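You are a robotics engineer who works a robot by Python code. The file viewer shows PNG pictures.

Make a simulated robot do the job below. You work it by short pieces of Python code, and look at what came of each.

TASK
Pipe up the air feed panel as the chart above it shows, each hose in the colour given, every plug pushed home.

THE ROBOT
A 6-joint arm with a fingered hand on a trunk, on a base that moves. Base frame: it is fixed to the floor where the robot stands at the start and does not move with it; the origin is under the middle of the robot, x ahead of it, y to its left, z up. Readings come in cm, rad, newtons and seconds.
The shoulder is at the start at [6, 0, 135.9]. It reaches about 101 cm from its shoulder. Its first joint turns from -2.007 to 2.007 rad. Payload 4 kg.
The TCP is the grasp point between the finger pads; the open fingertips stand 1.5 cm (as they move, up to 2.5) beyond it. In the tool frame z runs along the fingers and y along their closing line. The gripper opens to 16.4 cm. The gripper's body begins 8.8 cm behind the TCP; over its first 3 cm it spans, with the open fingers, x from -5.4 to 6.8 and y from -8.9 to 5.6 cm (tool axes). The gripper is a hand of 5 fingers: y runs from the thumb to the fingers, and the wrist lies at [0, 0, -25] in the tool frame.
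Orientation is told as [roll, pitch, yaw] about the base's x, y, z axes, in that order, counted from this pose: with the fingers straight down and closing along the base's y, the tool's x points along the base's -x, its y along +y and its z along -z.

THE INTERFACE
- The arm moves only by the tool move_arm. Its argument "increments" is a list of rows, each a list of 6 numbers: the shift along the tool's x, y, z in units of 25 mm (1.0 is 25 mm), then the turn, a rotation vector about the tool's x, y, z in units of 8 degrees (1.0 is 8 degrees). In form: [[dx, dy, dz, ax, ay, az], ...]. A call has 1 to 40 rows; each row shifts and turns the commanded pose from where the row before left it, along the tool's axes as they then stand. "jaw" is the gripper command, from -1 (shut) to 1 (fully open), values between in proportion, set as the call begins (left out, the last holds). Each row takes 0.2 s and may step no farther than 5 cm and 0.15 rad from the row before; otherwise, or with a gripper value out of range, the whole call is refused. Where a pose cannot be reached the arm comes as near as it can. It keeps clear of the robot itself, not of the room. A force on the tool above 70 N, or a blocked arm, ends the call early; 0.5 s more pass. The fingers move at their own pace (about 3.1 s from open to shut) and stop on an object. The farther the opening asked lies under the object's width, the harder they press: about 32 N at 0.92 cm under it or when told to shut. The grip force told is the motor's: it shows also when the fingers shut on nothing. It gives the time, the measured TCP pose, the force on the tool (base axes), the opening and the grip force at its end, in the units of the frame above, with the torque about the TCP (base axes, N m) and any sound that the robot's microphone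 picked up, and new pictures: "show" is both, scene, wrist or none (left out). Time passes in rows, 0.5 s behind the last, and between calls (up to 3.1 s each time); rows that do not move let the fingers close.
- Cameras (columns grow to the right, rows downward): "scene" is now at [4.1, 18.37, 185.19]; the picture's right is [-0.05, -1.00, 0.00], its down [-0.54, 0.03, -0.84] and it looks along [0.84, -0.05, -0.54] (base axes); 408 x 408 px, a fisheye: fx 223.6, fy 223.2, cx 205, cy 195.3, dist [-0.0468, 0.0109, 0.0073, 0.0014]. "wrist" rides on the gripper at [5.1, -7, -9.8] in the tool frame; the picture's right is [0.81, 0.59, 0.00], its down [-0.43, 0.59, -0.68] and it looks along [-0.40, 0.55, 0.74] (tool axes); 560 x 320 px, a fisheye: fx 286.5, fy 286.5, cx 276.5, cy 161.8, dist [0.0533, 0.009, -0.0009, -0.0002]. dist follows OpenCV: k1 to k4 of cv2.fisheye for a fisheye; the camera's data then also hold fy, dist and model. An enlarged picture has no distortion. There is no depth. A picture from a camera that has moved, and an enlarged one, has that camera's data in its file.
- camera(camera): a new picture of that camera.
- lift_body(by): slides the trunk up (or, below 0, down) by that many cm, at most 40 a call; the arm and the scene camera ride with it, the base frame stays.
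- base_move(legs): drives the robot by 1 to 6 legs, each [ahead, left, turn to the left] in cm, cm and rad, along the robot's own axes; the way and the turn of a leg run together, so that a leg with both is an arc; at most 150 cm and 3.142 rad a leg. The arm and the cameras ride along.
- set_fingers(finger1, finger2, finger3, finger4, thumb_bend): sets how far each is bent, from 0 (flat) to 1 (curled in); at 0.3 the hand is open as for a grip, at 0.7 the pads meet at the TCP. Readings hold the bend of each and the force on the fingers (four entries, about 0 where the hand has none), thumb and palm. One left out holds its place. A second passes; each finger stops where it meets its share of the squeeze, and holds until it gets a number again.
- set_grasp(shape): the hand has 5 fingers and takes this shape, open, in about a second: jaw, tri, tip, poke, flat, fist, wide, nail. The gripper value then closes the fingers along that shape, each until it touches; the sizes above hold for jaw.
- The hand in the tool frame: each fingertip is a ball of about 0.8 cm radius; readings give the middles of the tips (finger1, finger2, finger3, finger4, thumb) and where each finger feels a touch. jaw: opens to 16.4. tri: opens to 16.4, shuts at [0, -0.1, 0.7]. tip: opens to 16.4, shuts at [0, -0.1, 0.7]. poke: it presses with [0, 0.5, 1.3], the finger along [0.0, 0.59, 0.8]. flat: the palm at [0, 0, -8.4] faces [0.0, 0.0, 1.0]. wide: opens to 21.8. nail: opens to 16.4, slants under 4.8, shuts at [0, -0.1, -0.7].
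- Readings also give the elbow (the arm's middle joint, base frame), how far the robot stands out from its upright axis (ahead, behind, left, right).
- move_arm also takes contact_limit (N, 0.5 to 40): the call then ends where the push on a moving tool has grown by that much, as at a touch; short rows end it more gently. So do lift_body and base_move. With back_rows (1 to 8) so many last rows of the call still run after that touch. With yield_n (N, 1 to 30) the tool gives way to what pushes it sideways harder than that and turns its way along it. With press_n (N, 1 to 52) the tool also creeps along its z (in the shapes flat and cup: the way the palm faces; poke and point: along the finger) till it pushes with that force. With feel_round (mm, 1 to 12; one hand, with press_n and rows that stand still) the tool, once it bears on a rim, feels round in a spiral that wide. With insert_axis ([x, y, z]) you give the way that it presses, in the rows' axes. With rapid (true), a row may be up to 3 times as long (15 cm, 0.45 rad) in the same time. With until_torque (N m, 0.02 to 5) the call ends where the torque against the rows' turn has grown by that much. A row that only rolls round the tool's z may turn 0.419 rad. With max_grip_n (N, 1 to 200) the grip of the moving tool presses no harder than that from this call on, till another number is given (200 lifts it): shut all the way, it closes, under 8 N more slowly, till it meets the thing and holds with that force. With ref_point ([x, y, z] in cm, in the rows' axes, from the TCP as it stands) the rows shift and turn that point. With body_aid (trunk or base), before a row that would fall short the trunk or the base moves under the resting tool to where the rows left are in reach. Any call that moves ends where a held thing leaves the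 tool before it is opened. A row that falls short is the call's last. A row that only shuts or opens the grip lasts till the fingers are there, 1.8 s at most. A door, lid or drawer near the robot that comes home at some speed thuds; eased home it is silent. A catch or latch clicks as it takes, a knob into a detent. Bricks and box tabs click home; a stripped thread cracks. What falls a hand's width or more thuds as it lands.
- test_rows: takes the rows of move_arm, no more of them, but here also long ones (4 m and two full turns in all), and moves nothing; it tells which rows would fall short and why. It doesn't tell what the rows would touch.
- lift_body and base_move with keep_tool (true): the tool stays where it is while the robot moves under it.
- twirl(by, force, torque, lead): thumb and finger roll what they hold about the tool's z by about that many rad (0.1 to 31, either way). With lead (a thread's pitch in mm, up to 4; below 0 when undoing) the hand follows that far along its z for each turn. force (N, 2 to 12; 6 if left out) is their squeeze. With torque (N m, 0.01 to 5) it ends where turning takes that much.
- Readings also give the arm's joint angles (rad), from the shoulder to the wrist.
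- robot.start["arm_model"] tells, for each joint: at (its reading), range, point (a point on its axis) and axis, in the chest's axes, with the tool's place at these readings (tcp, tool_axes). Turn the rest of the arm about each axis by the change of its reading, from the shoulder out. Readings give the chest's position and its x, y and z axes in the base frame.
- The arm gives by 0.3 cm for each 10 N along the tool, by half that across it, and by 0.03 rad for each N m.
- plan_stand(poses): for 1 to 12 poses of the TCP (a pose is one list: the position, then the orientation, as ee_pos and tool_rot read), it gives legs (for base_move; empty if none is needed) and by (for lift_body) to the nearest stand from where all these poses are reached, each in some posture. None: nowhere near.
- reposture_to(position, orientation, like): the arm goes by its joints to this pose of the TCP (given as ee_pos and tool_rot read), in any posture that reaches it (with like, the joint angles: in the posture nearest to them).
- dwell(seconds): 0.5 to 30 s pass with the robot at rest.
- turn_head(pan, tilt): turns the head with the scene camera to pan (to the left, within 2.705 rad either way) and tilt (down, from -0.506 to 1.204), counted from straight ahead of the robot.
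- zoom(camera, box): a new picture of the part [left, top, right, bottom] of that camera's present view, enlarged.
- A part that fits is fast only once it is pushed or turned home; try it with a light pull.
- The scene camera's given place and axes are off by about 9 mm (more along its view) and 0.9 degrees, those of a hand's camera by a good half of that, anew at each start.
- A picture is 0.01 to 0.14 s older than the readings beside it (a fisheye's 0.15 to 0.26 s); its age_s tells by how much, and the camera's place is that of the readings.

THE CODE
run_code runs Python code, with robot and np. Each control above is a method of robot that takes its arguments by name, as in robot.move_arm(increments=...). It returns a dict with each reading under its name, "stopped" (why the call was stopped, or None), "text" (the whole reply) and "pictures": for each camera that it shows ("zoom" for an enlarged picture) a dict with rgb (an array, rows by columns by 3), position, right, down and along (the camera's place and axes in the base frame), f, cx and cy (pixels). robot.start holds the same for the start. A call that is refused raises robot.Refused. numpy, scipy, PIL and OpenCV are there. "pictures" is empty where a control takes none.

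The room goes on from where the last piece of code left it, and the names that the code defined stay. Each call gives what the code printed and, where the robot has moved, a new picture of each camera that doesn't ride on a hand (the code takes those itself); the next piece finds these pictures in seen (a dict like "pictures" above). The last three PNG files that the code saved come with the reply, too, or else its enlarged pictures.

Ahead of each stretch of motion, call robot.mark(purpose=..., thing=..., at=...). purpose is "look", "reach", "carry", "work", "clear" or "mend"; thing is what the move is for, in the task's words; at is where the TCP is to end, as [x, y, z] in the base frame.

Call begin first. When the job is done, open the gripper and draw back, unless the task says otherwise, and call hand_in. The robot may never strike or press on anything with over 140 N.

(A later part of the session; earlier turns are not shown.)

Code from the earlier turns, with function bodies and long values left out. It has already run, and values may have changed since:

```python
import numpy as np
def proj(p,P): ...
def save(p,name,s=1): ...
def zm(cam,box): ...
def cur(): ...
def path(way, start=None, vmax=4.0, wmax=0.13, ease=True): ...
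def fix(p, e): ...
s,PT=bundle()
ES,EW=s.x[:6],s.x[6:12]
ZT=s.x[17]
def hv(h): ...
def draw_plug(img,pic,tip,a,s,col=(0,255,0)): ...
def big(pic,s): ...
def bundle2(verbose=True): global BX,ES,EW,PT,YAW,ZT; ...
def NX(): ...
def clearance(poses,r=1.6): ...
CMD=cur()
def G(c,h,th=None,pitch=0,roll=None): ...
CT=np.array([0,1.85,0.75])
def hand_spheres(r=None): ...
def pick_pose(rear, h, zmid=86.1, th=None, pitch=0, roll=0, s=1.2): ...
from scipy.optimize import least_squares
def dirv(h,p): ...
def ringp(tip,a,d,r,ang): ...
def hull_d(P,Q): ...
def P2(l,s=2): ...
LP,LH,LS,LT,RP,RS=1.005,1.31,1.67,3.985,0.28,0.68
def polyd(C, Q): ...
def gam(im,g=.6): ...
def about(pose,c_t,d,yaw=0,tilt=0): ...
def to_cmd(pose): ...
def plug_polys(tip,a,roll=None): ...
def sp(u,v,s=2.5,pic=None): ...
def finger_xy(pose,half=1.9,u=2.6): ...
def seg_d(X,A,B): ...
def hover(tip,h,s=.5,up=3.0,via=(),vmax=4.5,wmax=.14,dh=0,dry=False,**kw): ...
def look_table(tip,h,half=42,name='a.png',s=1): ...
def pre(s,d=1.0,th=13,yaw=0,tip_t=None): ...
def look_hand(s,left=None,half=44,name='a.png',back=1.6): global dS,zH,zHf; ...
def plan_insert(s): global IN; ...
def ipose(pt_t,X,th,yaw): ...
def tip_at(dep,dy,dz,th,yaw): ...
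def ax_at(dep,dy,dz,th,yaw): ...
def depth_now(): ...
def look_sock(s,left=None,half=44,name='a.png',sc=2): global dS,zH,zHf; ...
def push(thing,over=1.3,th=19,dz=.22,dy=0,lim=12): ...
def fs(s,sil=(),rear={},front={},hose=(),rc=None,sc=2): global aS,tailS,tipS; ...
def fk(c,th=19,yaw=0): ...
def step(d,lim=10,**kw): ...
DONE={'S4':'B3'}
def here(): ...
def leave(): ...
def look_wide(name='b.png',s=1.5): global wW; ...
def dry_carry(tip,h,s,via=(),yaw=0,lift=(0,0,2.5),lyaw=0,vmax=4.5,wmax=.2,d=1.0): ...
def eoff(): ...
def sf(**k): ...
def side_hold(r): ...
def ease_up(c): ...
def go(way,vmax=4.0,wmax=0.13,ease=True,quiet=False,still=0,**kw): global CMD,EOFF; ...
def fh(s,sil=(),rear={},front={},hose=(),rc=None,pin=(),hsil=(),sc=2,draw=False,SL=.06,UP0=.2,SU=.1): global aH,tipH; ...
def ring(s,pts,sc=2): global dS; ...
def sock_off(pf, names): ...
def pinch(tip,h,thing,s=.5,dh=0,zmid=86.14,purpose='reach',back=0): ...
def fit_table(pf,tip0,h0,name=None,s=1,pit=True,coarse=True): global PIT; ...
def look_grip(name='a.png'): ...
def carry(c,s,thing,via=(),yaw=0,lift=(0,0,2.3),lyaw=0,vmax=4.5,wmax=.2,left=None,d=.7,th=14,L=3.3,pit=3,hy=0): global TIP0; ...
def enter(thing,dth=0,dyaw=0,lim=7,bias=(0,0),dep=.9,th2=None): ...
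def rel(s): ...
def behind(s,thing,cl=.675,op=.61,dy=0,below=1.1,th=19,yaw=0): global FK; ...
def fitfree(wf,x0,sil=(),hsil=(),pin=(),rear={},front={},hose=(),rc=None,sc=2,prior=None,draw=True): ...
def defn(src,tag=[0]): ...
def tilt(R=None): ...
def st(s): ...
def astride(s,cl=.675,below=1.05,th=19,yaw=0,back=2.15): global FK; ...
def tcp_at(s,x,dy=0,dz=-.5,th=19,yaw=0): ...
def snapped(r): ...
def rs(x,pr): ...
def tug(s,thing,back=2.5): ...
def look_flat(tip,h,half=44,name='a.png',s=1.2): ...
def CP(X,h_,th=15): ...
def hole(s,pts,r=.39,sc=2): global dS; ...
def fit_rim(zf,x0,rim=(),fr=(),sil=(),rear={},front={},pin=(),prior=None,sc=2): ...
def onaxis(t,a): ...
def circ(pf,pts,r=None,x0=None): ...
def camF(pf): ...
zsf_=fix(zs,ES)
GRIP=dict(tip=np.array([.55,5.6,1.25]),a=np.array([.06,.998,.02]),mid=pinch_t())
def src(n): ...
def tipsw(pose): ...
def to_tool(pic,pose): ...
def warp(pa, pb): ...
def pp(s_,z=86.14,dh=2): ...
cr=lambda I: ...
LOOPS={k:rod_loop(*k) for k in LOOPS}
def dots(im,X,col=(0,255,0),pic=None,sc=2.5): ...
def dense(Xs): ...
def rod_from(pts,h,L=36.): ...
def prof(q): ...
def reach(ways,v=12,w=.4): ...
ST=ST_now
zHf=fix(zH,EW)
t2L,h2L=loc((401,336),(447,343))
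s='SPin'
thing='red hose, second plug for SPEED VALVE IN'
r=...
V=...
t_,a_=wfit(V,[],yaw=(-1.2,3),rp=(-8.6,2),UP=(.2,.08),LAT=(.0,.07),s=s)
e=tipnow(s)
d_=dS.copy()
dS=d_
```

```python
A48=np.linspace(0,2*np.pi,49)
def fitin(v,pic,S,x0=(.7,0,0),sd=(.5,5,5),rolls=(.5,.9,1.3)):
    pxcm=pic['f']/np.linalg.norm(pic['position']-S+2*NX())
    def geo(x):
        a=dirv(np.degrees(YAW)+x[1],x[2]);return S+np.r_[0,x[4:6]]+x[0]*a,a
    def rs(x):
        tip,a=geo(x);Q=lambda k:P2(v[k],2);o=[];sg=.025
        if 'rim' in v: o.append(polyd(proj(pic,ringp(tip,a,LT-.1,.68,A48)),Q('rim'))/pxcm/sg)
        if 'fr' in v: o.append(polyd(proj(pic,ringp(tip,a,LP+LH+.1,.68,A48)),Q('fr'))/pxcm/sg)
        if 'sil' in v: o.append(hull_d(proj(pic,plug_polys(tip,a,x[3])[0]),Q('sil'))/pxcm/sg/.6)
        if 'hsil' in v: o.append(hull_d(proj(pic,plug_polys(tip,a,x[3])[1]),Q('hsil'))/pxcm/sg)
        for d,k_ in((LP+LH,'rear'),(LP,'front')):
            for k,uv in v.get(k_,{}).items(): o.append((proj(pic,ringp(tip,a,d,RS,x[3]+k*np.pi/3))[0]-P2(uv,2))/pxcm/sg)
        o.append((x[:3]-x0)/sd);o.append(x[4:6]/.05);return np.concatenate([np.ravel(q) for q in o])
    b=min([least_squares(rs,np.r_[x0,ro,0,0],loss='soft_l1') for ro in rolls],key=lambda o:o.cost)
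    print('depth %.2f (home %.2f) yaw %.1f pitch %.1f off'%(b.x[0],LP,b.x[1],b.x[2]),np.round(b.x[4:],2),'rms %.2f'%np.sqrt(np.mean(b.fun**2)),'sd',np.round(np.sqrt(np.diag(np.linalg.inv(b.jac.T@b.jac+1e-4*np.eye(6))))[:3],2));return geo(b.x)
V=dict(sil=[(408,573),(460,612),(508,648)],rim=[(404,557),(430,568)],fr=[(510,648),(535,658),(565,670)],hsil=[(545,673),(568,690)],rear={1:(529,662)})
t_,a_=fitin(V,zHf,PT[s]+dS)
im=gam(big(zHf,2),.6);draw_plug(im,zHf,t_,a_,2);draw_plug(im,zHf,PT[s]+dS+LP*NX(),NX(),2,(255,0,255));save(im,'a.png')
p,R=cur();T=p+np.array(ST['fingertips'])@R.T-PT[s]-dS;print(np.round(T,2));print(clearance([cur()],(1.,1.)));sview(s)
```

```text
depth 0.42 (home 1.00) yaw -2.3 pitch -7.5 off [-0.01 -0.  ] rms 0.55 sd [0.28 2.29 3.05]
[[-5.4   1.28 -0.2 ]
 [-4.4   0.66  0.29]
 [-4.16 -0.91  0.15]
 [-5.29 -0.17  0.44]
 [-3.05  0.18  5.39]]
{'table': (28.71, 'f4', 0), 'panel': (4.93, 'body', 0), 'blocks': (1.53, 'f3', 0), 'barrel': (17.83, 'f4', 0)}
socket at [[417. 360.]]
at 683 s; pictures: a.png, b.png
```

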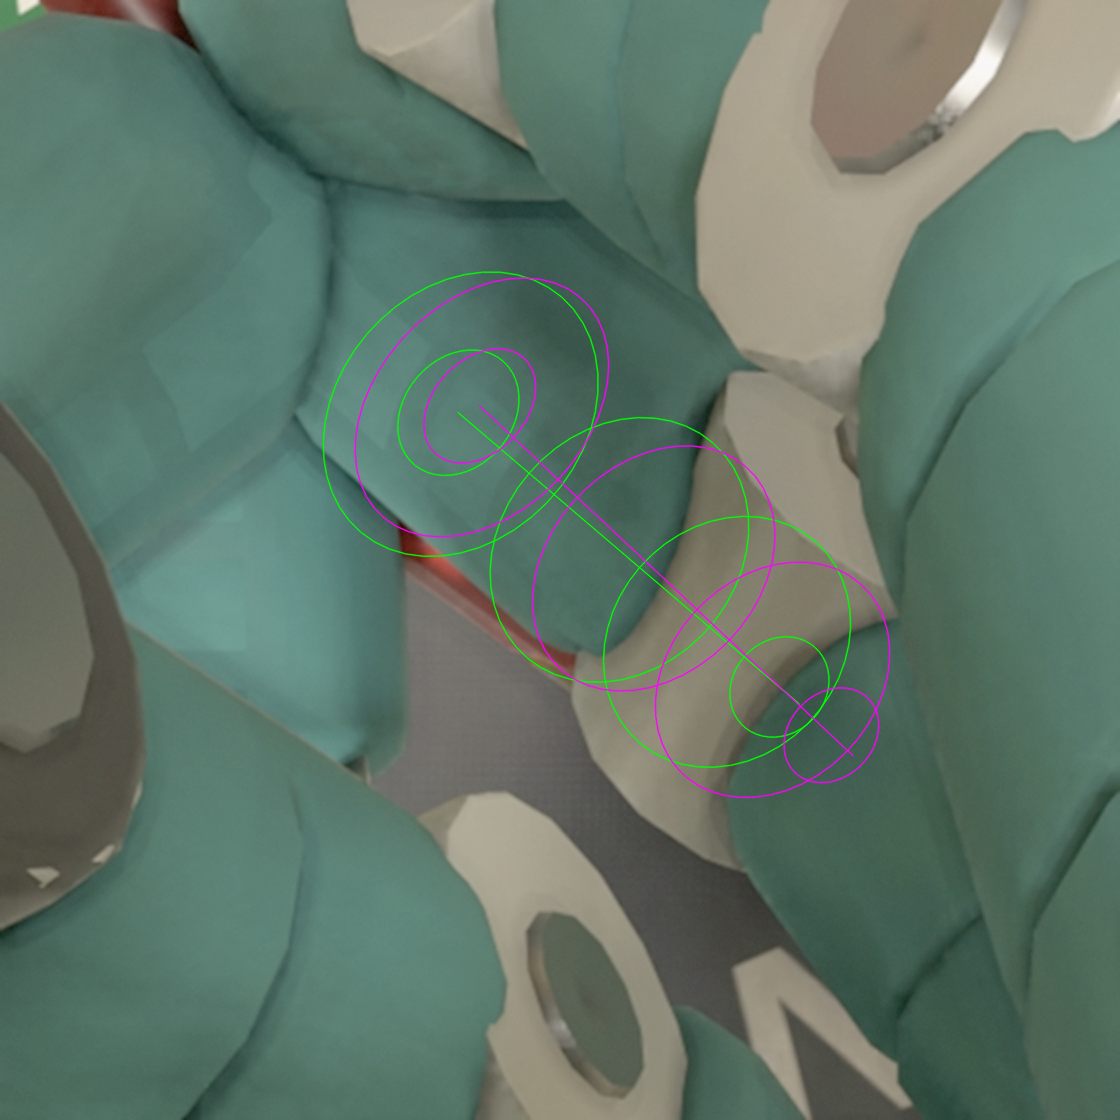

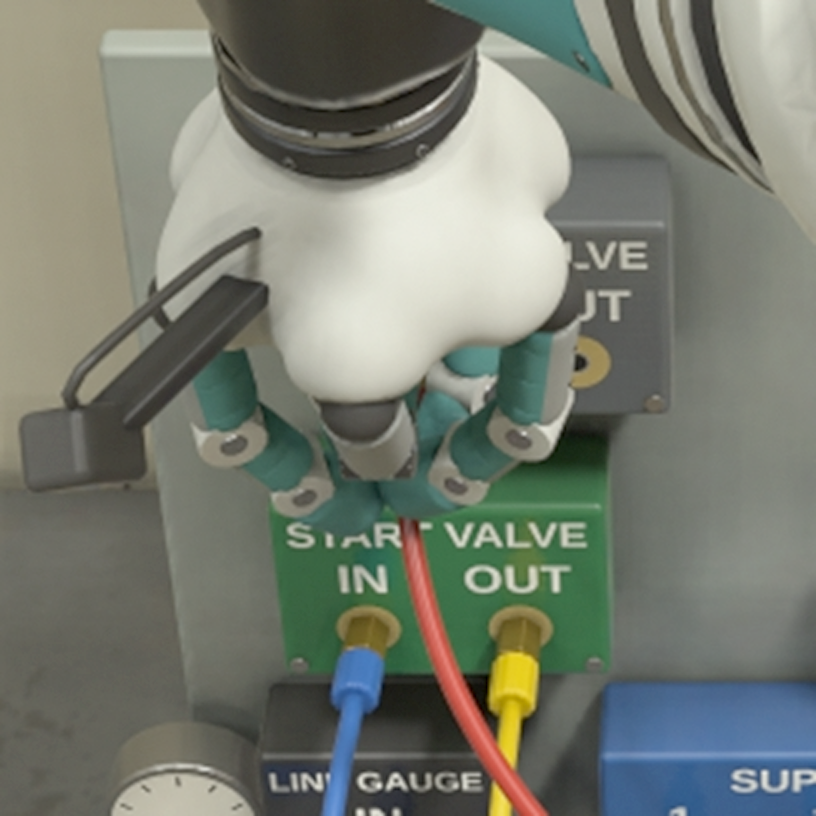

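```python
print(ST['text'][:200])
p0,R_=CMD;d=np.array([0,-.06,-.1])
ps=[(p0+a*NX()+f*d,R_) for a,f in((.1,.7),(.35,1),(.6,1),(.85,1),(1.0,1))]
robot.mark(purpose='work',thing=thing,at=[float(x) for x in ps[-1][0]])
r=run(ps,0,contact_limit=11);st(s);print(snapped(r))
```

```text
clock: 683.0
ee_pos: [81.86, 27.74, 115.54]
tool_rot: [0.229, 0.005, -1.566]
wrist_force: [-10.4, -0.9, -1.2]
torque: [-0.03, 0.15, -0.02]
grip_width: 4.55
gripper_force: 0.0
shape: fingers
bend: [0.6
t 684.6 5 | stop:  | pos [82.477, 27.392, 115.295] err [-0.28 -0.27 -0.08] F [-15.4, -1.2, -2.0] ff [0.0, 0.0, 4.7, 0.1, 0.0] j6 1.014 ['heard: snap']
   tips [[0.77, 0.06, 0.47], [-0.68, 0.43, 0.61]] touch [None, [-0.56, 0.95, 0.92]] bend [0.71, 0.7] rel [-3.88 -0.17  0.14] tcp -4.22 th 13.2
True
at 685 s; pictures: scene
```

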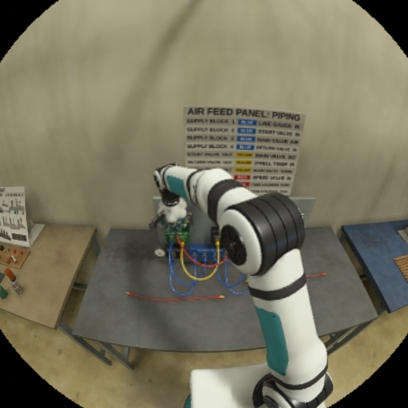

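```python
Fx=hout(s,thing,to=-5.75,side=.6);DONE[s]=dict(snap=True,pull=Fx);print(Fx)
zs=zm('scene',(225,215,345,335));save(gam(big(zs,2.5),.8),'b.png')
```

```text
t 686.2 3 | stop:  | pos [81.261, 27.466, 115.455] err [ 0.31 -0.25  0.08] F [0.7, 0.2, -0.6] ff [0.0, 0.0, 0.1, 0.0, 0.0] j6 0.979 []
   tips [[0.77, 0.82, 0.79], [-0.77, 1.15, 0.92]] touch [0, 0] bend [0.68, 0.66] rel [-4.29 -0.13  0.18] tcp -5.43 th 13.9
t 687.4 fingers | stop:  | pos [81.178, 27.577, 115.376] err [ 0.23 -0.14  0.  ] F [0.2, -1.0, 0.3] ff [0.0, 0.0, 0.1, 0.0, 0.1] j6 0.979 []
   ring off [0.06  0.058] pts 29 / 38
0.7
at 687 s; pictures: scene, a.png, b.png
```

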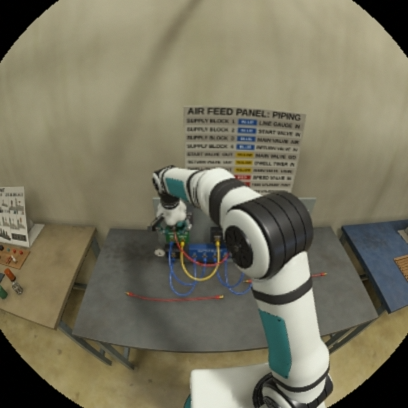

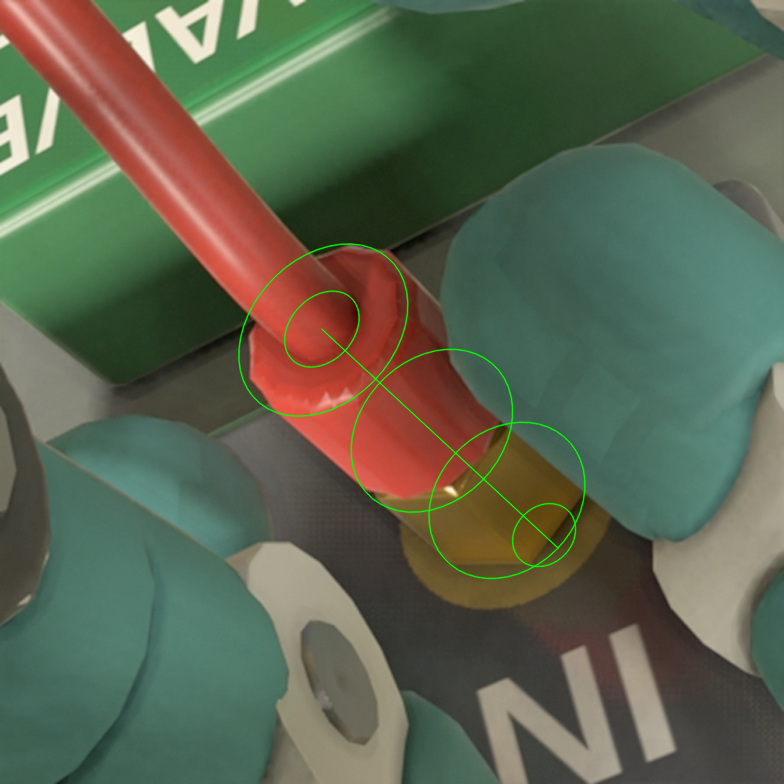

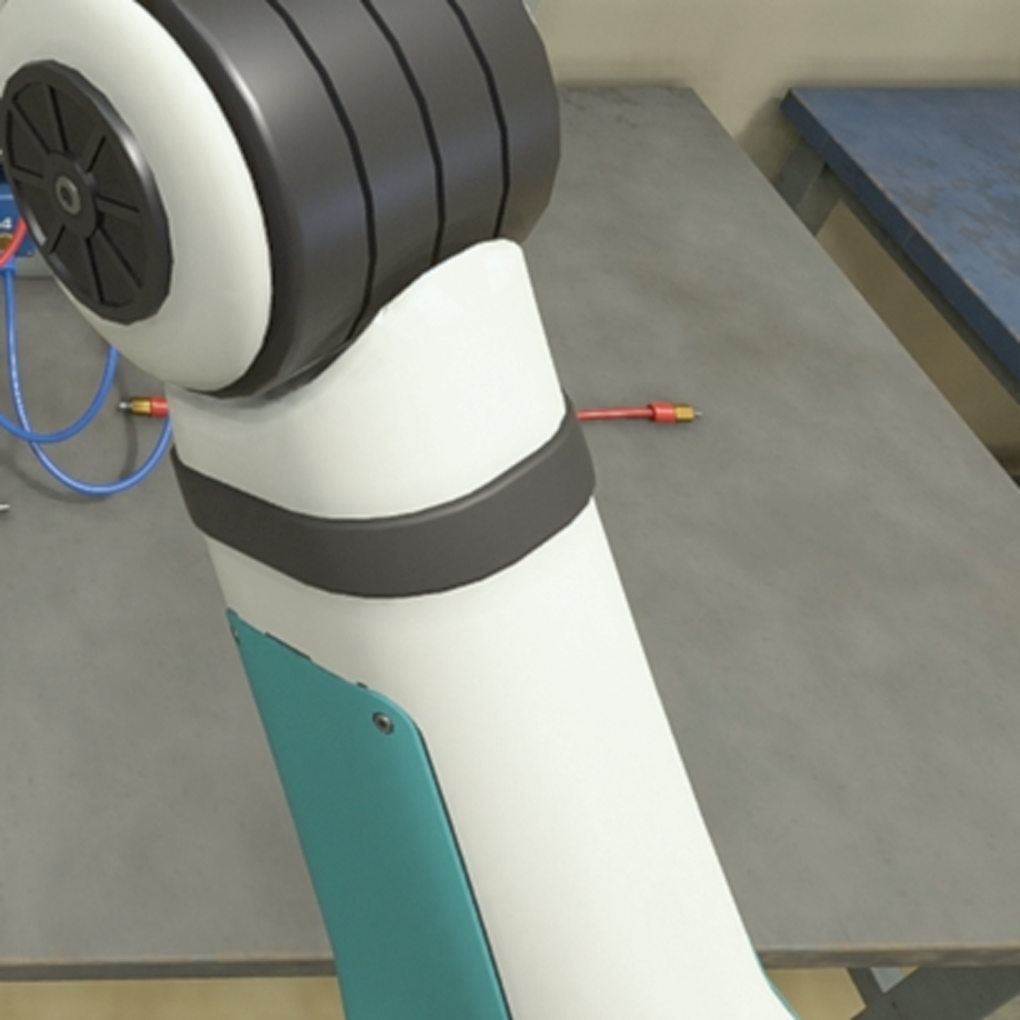

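```python
w0=HP['w'];HP['w']=4.3e-4
LOOPS[('DOWN','SPin')]=rod_loop('DOWN','SPin');LSP=rod_loop('SPout','PUSH');LUP=rod_loop('UP','PULL');HP['w']=w0
print(np.round(LSP[::2],1));print(np.round(LUP[::2],1))
TIP0=np.array([-.4,5.7,2.8])
for s_,ex in(('UP',{'SP':LSP}),('PULL',{'SP':LSP}),('PUSH',{'UP':LUP}),('SPout',{'UP':LUP})):
    for th in(14,22):
        P=pre(s_,1.,th,2);ps=[(P[0]+d*NX(),P[1]) for d in(-6,-3,0,3)]
        print(s_,th,hclear(ps,(1.1,1.1),ex),hclear(ps[2:3],(3.1,2.9),ex),{k:v for k,v in clearance(ps,(1.1,1.1)).items() if k in('blocks','barrel')})
```

```text
[[ 83.7  23.  114.7]
 [ 79.6  23.1 114.2]
 [ 75.7  22.7 113.1]
 [ 72.2  21.  111.8]
 [ 69.9  17.8 110.8]
 [ 69.8  13.7 110.8]
 [ 71.9  10.3 111.7]
 [ 75.3   8.5 113. ]
 [ 79.2   7.9 114.1]
 [ 83.3   7.8 114.6]]
[[ 83.   -3.3 104.2]
 [ 78.9  -3.4 103.9]
 [ 74.9  -4.4 103.6]
 [ 71.5  -6.5 104. ]
 [ 69.4  -9.7 105.6]
 [ 69.4 -12.9 108. ]
 [ 71.5 -15.3 110.7]
 [ 74.7 -16.6 112.8]
 [ 78.6 -17.1 114.2]
 [ 82.7 -17.2 114.7]]
UP 14 {('HOME', 'DTout'): (1.9, 'f4', 3), ('S3', 'AIR'): (1.5, 'f1', 3)} {('HOME', 'DTout'): (1.4, 'f4', 0), ('S3', 'AIR'): (0.6, 'f1', 0)} {'blocks': (0.79, 'f3', 3), 'barrel': (0.02, 'body', 3)}
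UP 22 {('HOME', 'DTout'): (1.3, 'f4', 3), ('S3', 'AIR'): (0.8, 'f1', 3)} {('HOME', 'DTout'): (0.8, 'f4', 0), ('S3', 'AIR'): (-0.1, 'f1', 0)} {'blocks': (1.51, 'f3', 3), 'barrel': (1.5, 'body', 3)}
PULL 14 {} {} {'blocks': (0.79, 'f3', 3), 'barrel': (1.33, 'f2', 3)}
PULL 22 {} {} {'blocks': (1.51, 'f3', 3), 'barrel': (1.28, 'f2', 3)}
PUSH 14 {} {} {'blocks': (0.79, 'f3', 3), 'barrel': (1.4, 'f3', 3)}
PUSH 22 {} {} {'blocks': (1.51, 'f3', 3), 'barrel': (1.34, 'f3', 3)}
SPout 14 {('DOWN', 'SPin'): (1.6, 'f1', 3)} {('DOWN', 'SPin'): (0.6, 'f1', 0)} {'blocks': (0.79, 'f3', 3), 'barrel': (13.55, 'f4', 3)}
SPout 22 {('DOWN', 'SPin'): (0.9, 'f1', 3)} {('DOWN', 'SPin'): (-0.2, 'f1', 0)} {'blocks': (1.51, 'f3', 3), 'barrel': (13.52, 'f4', 3)}
at 687 s; pictures: none, as the robot has not moved
```

```python
zs=zm('scene',(105,270,165,330));zsf=fix(zs,ES)
tip,h=find(np.r_[t2L[:2],ZT],h2L,name='b.png')
s='SPout';thing='red hose, first plug for SPEED VALVE OUT'
TH,SIDE=12,11.7
P=pp(-.7);print(hclear([P],(3.1,SIDE)),clearance([P],(3.1,SIDE)))
C,rad,nm=hand_spheres((3.1,SIDE));X=P[0]+C@P[1].T;j=X[:,0].argmax();print(np.round(X[j],1),nm[j])
zs2=zm('scene',(115,225,185,315));save(gam(big(zs2,2.5),.8),'a.png')
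```

```text
table plug [70.43 52.05 85.75] h 75.6 pitch 0.0 fill 0.98
{} {'table': (0.32, 'f2', 0), 'panel': (10.92, 'f4', 0), 'blocks': (8.73, 'f4', 0), 'barrel': (34.34, 'wrist', 0)}
[78.9 39.5 86.8] f4
at 687 s; pictures: b.png, a.png
```

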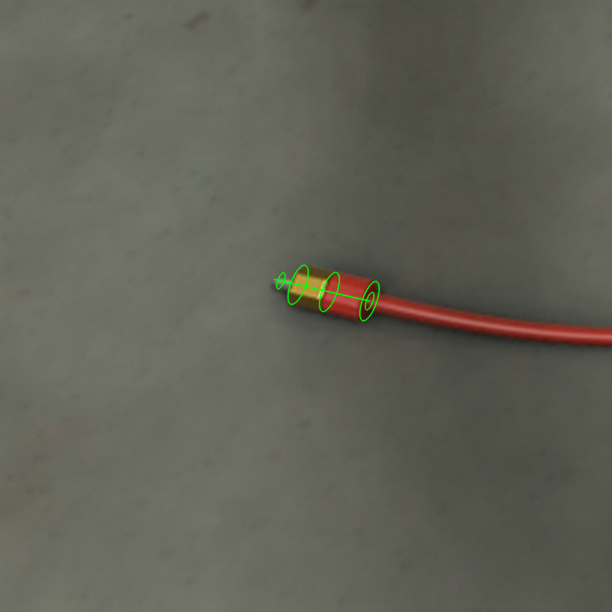

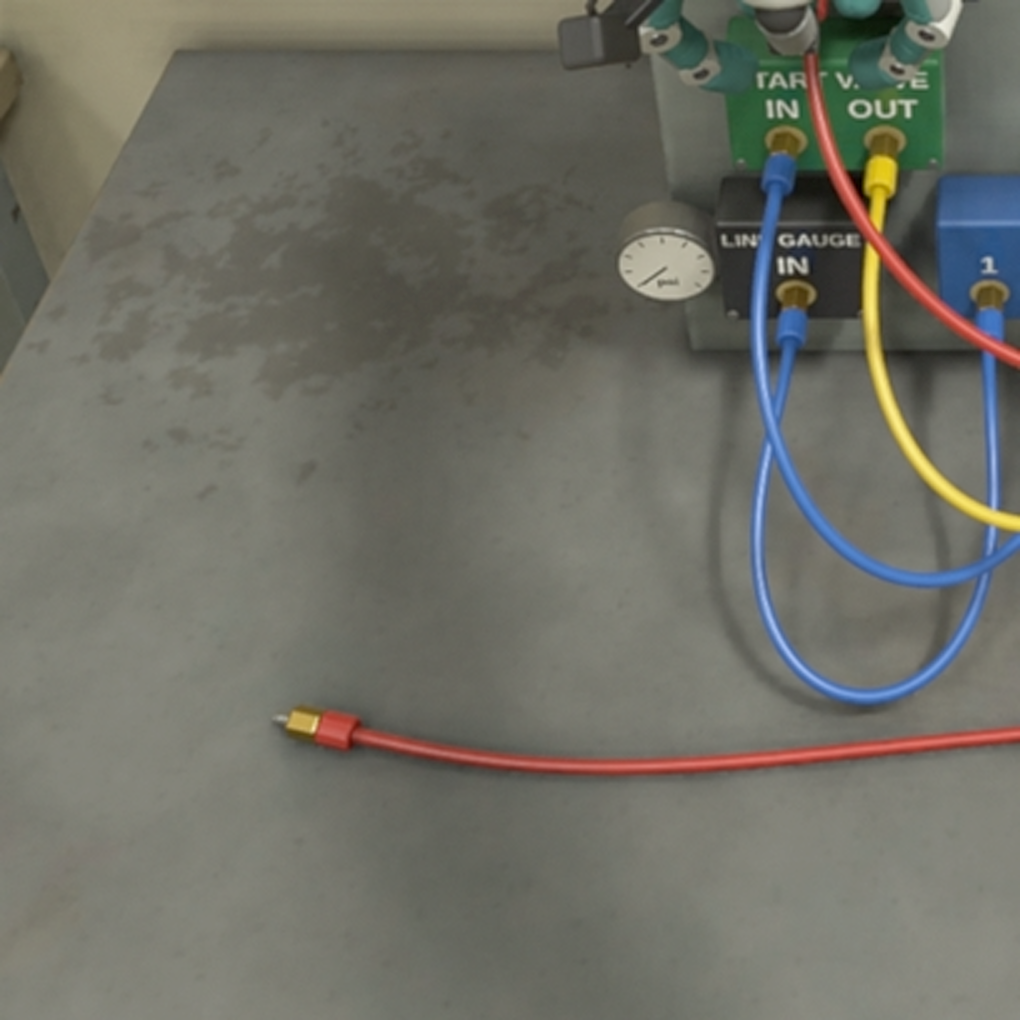

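```python
d_away=(-3.5,1.0,4.2);Pa=about(CMD,CT,d_away,8,0);print(clearance([Pa],(3.1,11.7)),hclear([Pa],(3.1,11.7)))
via=[G([72,41,108],45,13)]
ph=about(pick_pose(tip-LT*hv(h),h,zmid=86.0,s=-.7),CT,[0,0,2.2],2)
ps=path([to_cmd(w) for w in via+[ph]],Pa,4.5,.148);o=hclear(ps,(3.1,11.7));cl=clearance(ps,(3.1,11.7));print(o,cl)
reach([Pa]+[to_cmd(w) for w in via+[ph,pp(-.7)]])
```

```text
{'table': (33.45, 'f3', 0), 'panel': (7.46, 'f3', 0), 'blocks': (4.4, 'f3', 0), 'barrel': (14.75, 'f4', 0)} {}
{('S2', 'STin'): (1.9, 'f4', 5), ('DOWN', 'SPin'): (1.2, 'f4', 3)} {'table': (2.34, 'f2', 9), 'panel': (8.43, 'f3', 0), 'blocks': (5.3, 'f3', 0), 'barrel': (15.76, 'f4', 0)}
6 every row is in reach
at 687 s; pictures: scene
```

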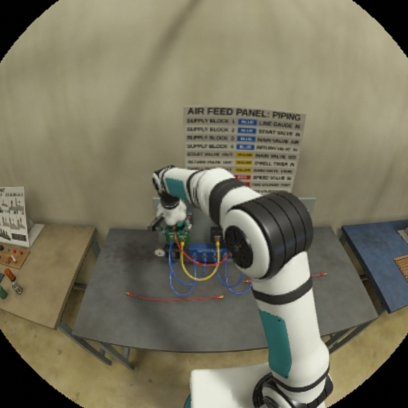

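```python
via=[G([72,44,109],48,13)]
away('red hose, second plug for SPEED VALVE IN',d=d_away,yaw=8)
c,tip,h=approach(tip,h,thing,via,ws=.5,zmid=86.18);print(c)
```

```text
t 688.4 3 | stop:  | pos [77.957, 28.321, 119.477] err [ 0.48 -0.12 -0.09] F [-0.5, 0.7, -0.1] ff [0.0, 0.1, 0.0, 0.1, 0.1] j6 1.012 []
t 689.7 fingers | stop:  | pos [77.95, 28.339, 119.502] err [ 0.48 -0.1  -0.07] F [-0.4, 0.5, -0.1] ff [0.0, 0.1, 0.0, 0.0, 0.1] j6 1.014 []
11 rows {'table': (2.4, 'f2', 10), 'panel': (8.26, 'f3', 0), 'blocks': (5.18, 'f3', 0), 'barrel': (15.97, 'f4', 0)}
t 693.1 13 | stop:  | pos [69.264, 45.267, 88.325] err [ 0.79 -0.47 -0.24] F [-0.4, -1.0, 0.5] ff [0.0, 0.0, 0.0, 0.1, 0.0] j6 0.59 []
   table plug [70.48 52.34 85.75] h 75.6 pitch -0.0 fill 0.99
   table plug [70.5  52.35 85.75] h 75.3 pitch 0.0 fill 0.99
t 694.2 5 | stop:  | pos [69.125, 45.532, 86.5] err [ 0.82 -0.35 -0.13] F [0.0, -0.4, 0.1] ff [0.0, 0.0, 0.0, 0.1, 0.0] j6 0.569 []
   table plug [70.52 52.19 85.75] h 75.6 pitch 0.0 fill 0.97
   along/lat [0.15 0.25] centre [69.56 47.45 86.15]
   dz 0.03
t 695.5 fingers | stop:  | pos [69.057, 45.574, 86.719] err [ 0.75 -0.31  0.09] F [0.1, 1.2, 2.7] ff [0.0, 2.8, 0.0, 0.0, 0.0] j6 0.569 []
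   tips [[0.79, 0.73, 0.85], [-1.08, 0.88, 0.77]] pinch z 86.10
True
at 696 s; pictures: scene, a.png, b.png, c.png
```

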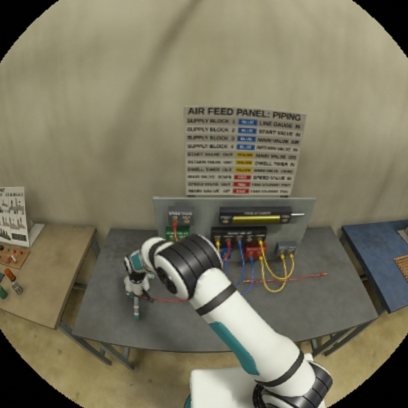

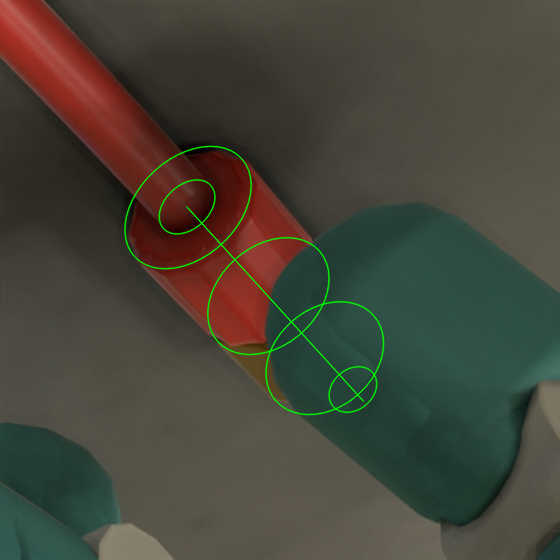

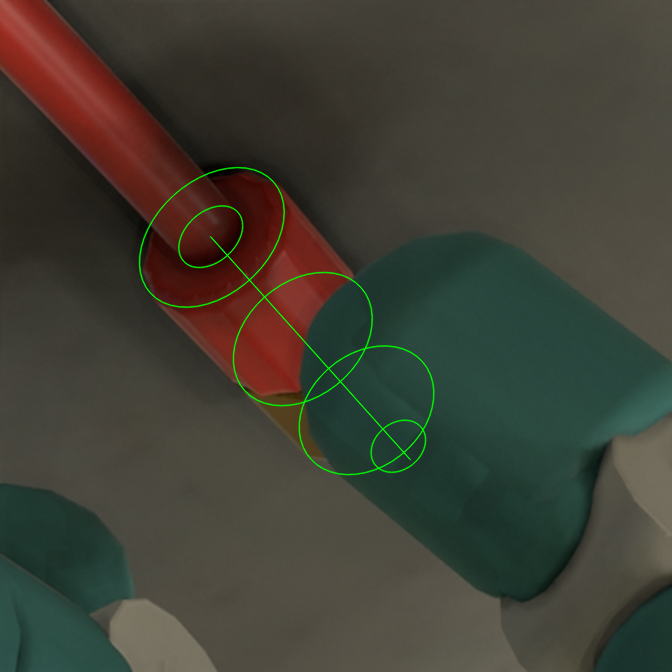

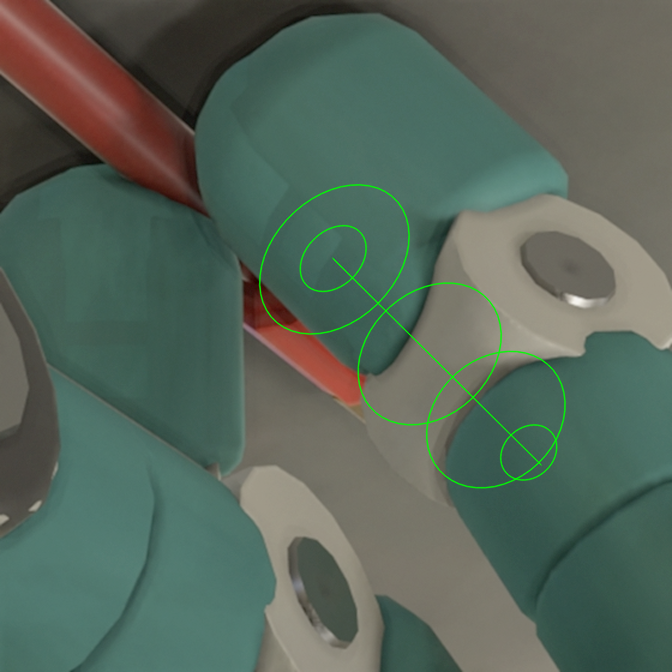

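```python
if lift1(s,thing,(0,0,3.2),0): sides()
```

```text
t 697.1 6 | stop:  | pos [69.105, 45.776, 89.69] err [ 0.8  -0.11 -0.14] F [0.0, -0.1, -1.1] ff [0.1, 0.0, 0.1, 0.0, 0.1] j6 0.609 []
   tips [[11.13, -3.6, -1.05], [0.56, 0.66, 0.79], [-1.04, 0.69, 0.82], [-11.09, -3.61, -0.95]]
t 698.4 fingers | stop:  | pos [69.115, 45.776, 89.68] err [ 0.81 -0.11 -0.15] F [-0.3, -0.3, -0.6] ff [0.1, 0.0, 0.0, 0.0, 0.0] j6 0.609 []
    [0.67, 0.68, 0.67, 0.69, 1.0] [[1.08, -0.51, 0.81], [0.63, 0.74, 0.95], [-0.97, 0.71, 0.91], [-0.99, -0.39, 0.67]] [0.1, 0.0, 0.1, 0.1, 0.1, 0.0]
at 700 s; pictures: scene, a.png, b.png
```

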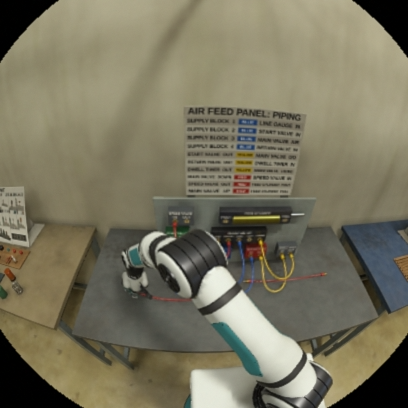

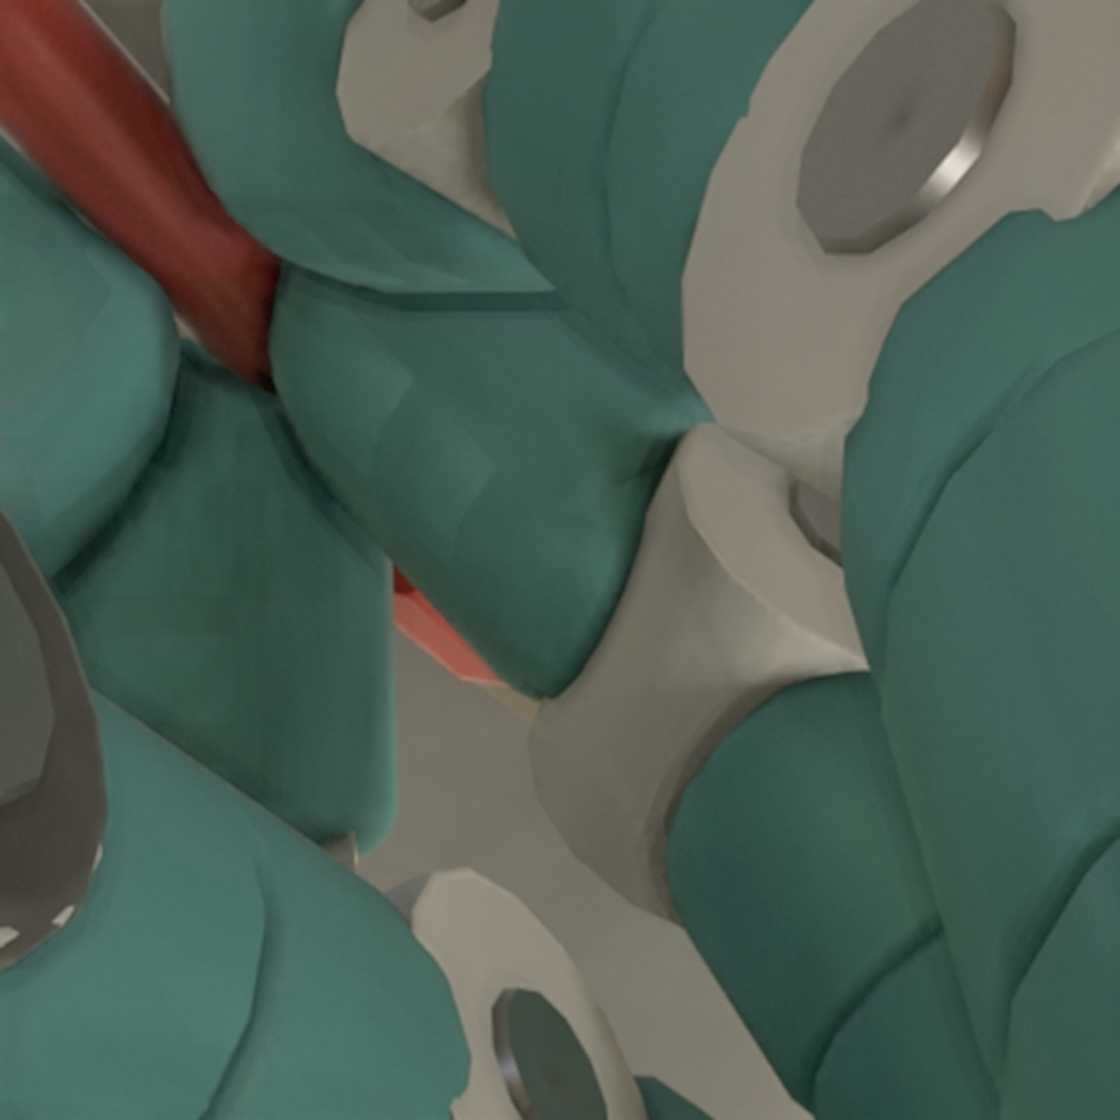

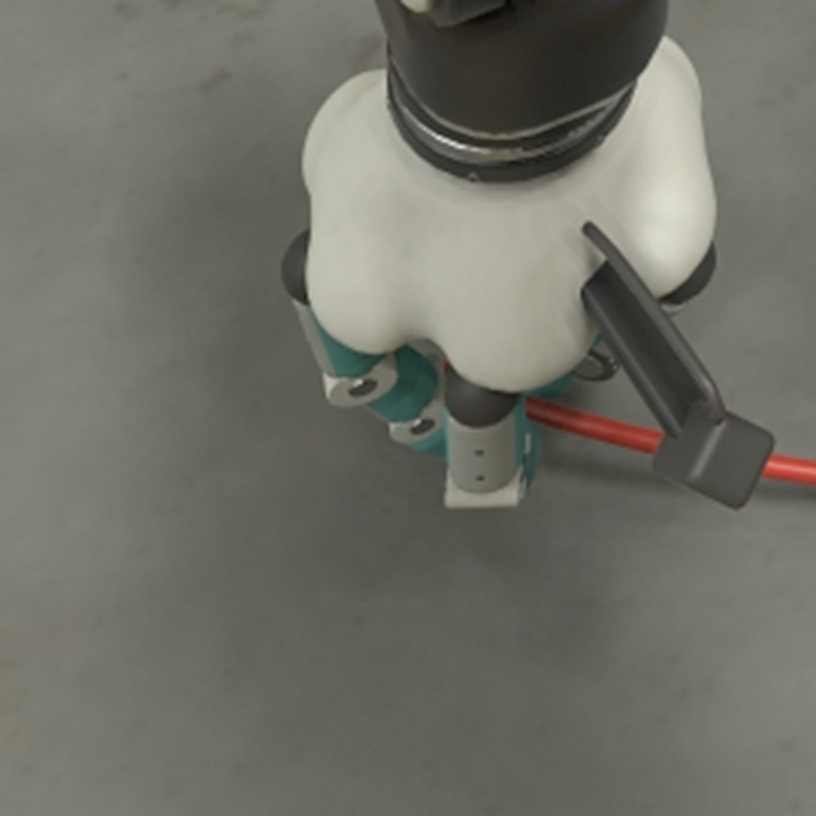

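```python
crop(zHf,(360,530,600,770),9,.6,'a.png')
OBS2=dense([v for v in LOOPS.values()])
base=rod_flat([69.4,47.0,86.4,80])
for nm_,wy in dict(A=[(66,47,96,85),(60,41,110,55),(68,28,117,10),(81.5,23,114.9,0)],B=[(63,47,96,105),(59,42,108,65),(68,28,117,10),(81.5,23,114.9,0)]).items():
    lg=[];s1=rod_run(base,wy,obs=OBS2,log=lg);print(nm_);rod_rep(s1);print(np.round(s1[1][::3],1).tolist())
```

```text
A
   free tip [63.2 13.  85.2] h -117 pitch -28 minx 63.2
[[81.5, 23.0, 114.9], [76.5, 23.3, 111.9], [73.5, 23.7, 106.7], [71.2, 23.8, 101.2], [69.2, 22.9, 95.6], [67.1, 20.3, 90.6], [64.8, 16.2, 87.0]]
B
   free tip [63.5 12.3 85.2] h -117 pitch -29 minx 63.5
[[81.5, 23.0, 114.9], [76.5, 23.3, 111.9], [73.5, 23.8, 106.7], [71.2, 23.8, 101.2], [69.3, 22.4, 95.7], [67.3, 19.7, 90.7], [65.1, 15.5, 87.1]]
at 700 s; pictures: a.png
```

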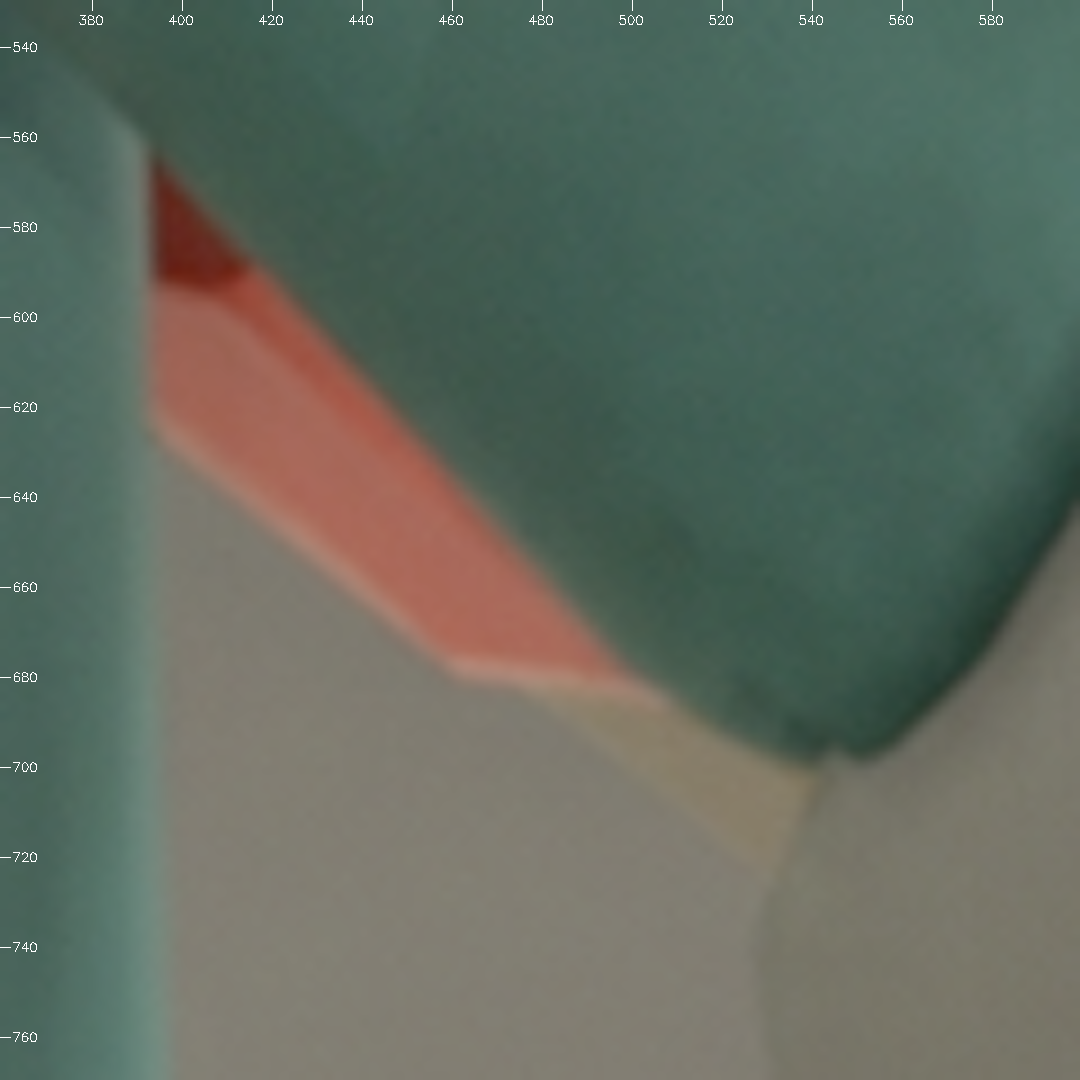

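```python
V=dict(sil=[(396,629),(425,653),(455,677)],rim=[(395,592),(406,595),(415,589)],fr=[(461,680),(480,682),(505,686)],hsil=[(485,688),(505,706),(527,724)],hose=[(45,40),(125,145),(200,245),(250,320)])
for up,rp in(((.42,.08),(-21,4)),((.3,.12),(-21,4))):
    t_,a_=wfit(V,[],yaw=(-2,3),rp=rp,UP=up,LAT=(-.0,.07),draw=True)
t_,a_=wfit(V,[],yaw=(-2,3),rp=(-21,4),UP=(.38,.08),LAT=(-.0,.07),draw=True)
OLD=(zHf,zsf_,cur());setgrip(t_,a_)
via=[to_cmd(G([65,47,96],85,13)),to_cmd(G([60,41,110],55,16)),to_cmd(G([68,28,117],10,19))]
TIP0=GRIP['tip'];pe=pre(s,1.,20,2)
ps=path2(list(via)+[(pe[0]-2.0*NX()+[0,0,.3],pe[1]),pe],CMD,3,.12,vz=1.7);print(hclear(ps,(1.1,1.1)))
hcarry(s,thing,via,th=20,yaw=2,d=1.,vmax=3,wmax=.12,dry=True)
```

```text
tip [71.42 51.7  87.51] head 71.7 (in hand -7.0) pitch -11.3 L 5.61 lat 0.10 up 0.38 rms 0.57 sd [0.14 0.12 0.18 1.16 1.45] k [ 0.046 -0.061 -0.001  0.     0.023  0.     0.   ] shift [0. 0. 0. 0.]
   tip in tool [-0.93  5.7   3.42] rel pitch -23.2 
tip [71.28 51.54 87.66] head 71.9 (in hand -6.8) pitch -11.5 L 5.38 lat 0.04 up 0.23 rms 0.49 sd [0.16 0.15 0.19 1.19 1.48] k [ 0.044 -0.062 -0.     0.     0.025  0.    -0.   ] shift [0. 0. 0. 0.]
   tip in tool [-0.83  5.54  3.24] rel pitch -23.4 
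tip [71.39 51.66 87.55] head 71.8 (in hand -7.0) pitch -11.3 L 5.55 lat 0.09 up 0.34 rms 0.54 sd [0.14 0.12 0.17 1.16 1.46] k [ 0.045 -0.061 -0.     0.     0.023  0.     0.   ] shift [0. 0. 0. 0.]
   tip in tool [-0.9   5.66  3.38] rel pitch -23.3 
{('DOWN', 'SPin'): (1.4, 'f1', 21)}
22 rows th 20.0 yaw 2.0 {'table': (4.25, 'f4', 0), 'panel': (8.01, 'f3', 21), 'blocks': (4.61, 'f3', 21), 'barrel': (15.5, 'f3', 21)}
every row is in reach
at 700 s; pictures: scene, b.png
```

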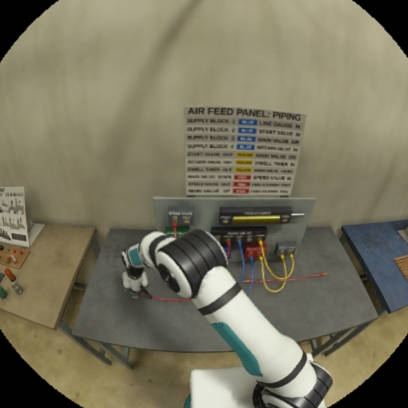

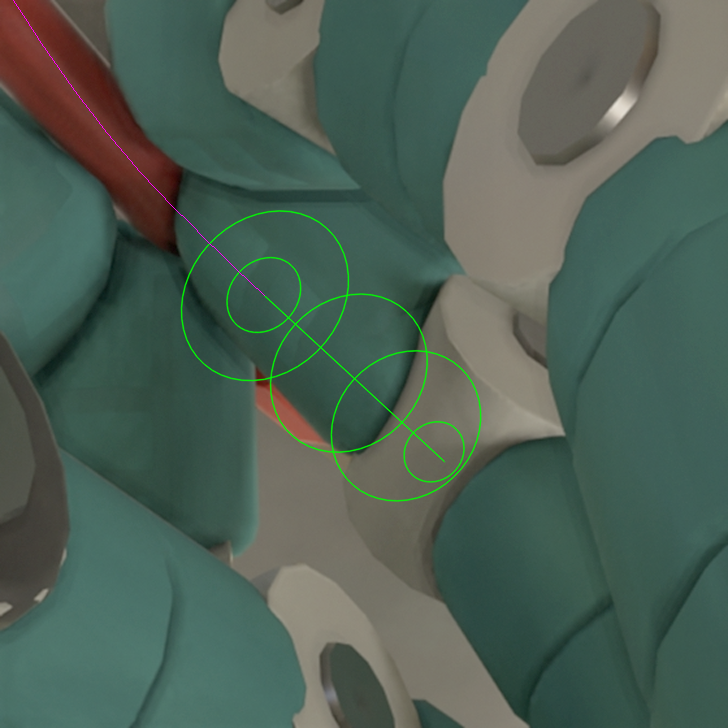

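```python
t_,a_=wfit(V,[],yaw=(-2,3),rp=(-21,4),UP=(.45,.06),LAT=(-.0,.07));setgrip(t_,a_)
r=hcarry(s,thing,via,th=20,yaw=4,d=1.,vmax=2.8,wmax=.11);sview(s);wide(s);save(gam(big(zsf_,2),.7),'c.png')
```

```text
tip [71.48 51.76 87.45] head 71.6 (in hand -7.2) pitch -11.3 L 5.69 lat 0.12 up 0.43 rms 0.60 sd [0.13 0.09 0.16 1.1  1.32] k [ 0.047 -0.06  -0.001 -0.     0.022  0.     0.   ] shift [0. 0. 0. 0.]
   tip in tool [-0.97  5.75  3.5 ] rel pitch -23.2 
23 rows th 20.0 yaw 4.0 {'table': (4.26, 'f4', 0), 'panel': (8.08, 'f3', 22), 'blocks': (4.68, 'f3', 22), 'barrel': (15.46, 'f3', 22)}
t 705.7 25 | stop:  | pos [79.342, 23.519, 115.777] err [ 0.5  -0.1  -0.18] F [-0.4, 0.0, -0.9] ff [0.0, 0.0, 0.0, 0.0, 0.1] j6 0.78 []
   tips [[0.63, 0.74, 0.95], [-0.97, 0.71, 0.91]] touch [0, 0] bend [0.68, 0.66] rel [-6.23  0.4   0.42] tcp -7.25 th 20.5
   no ring
socket at [[415. 360.]]
at 706 s; pictures: scene, a.png, b.png, c.png
```

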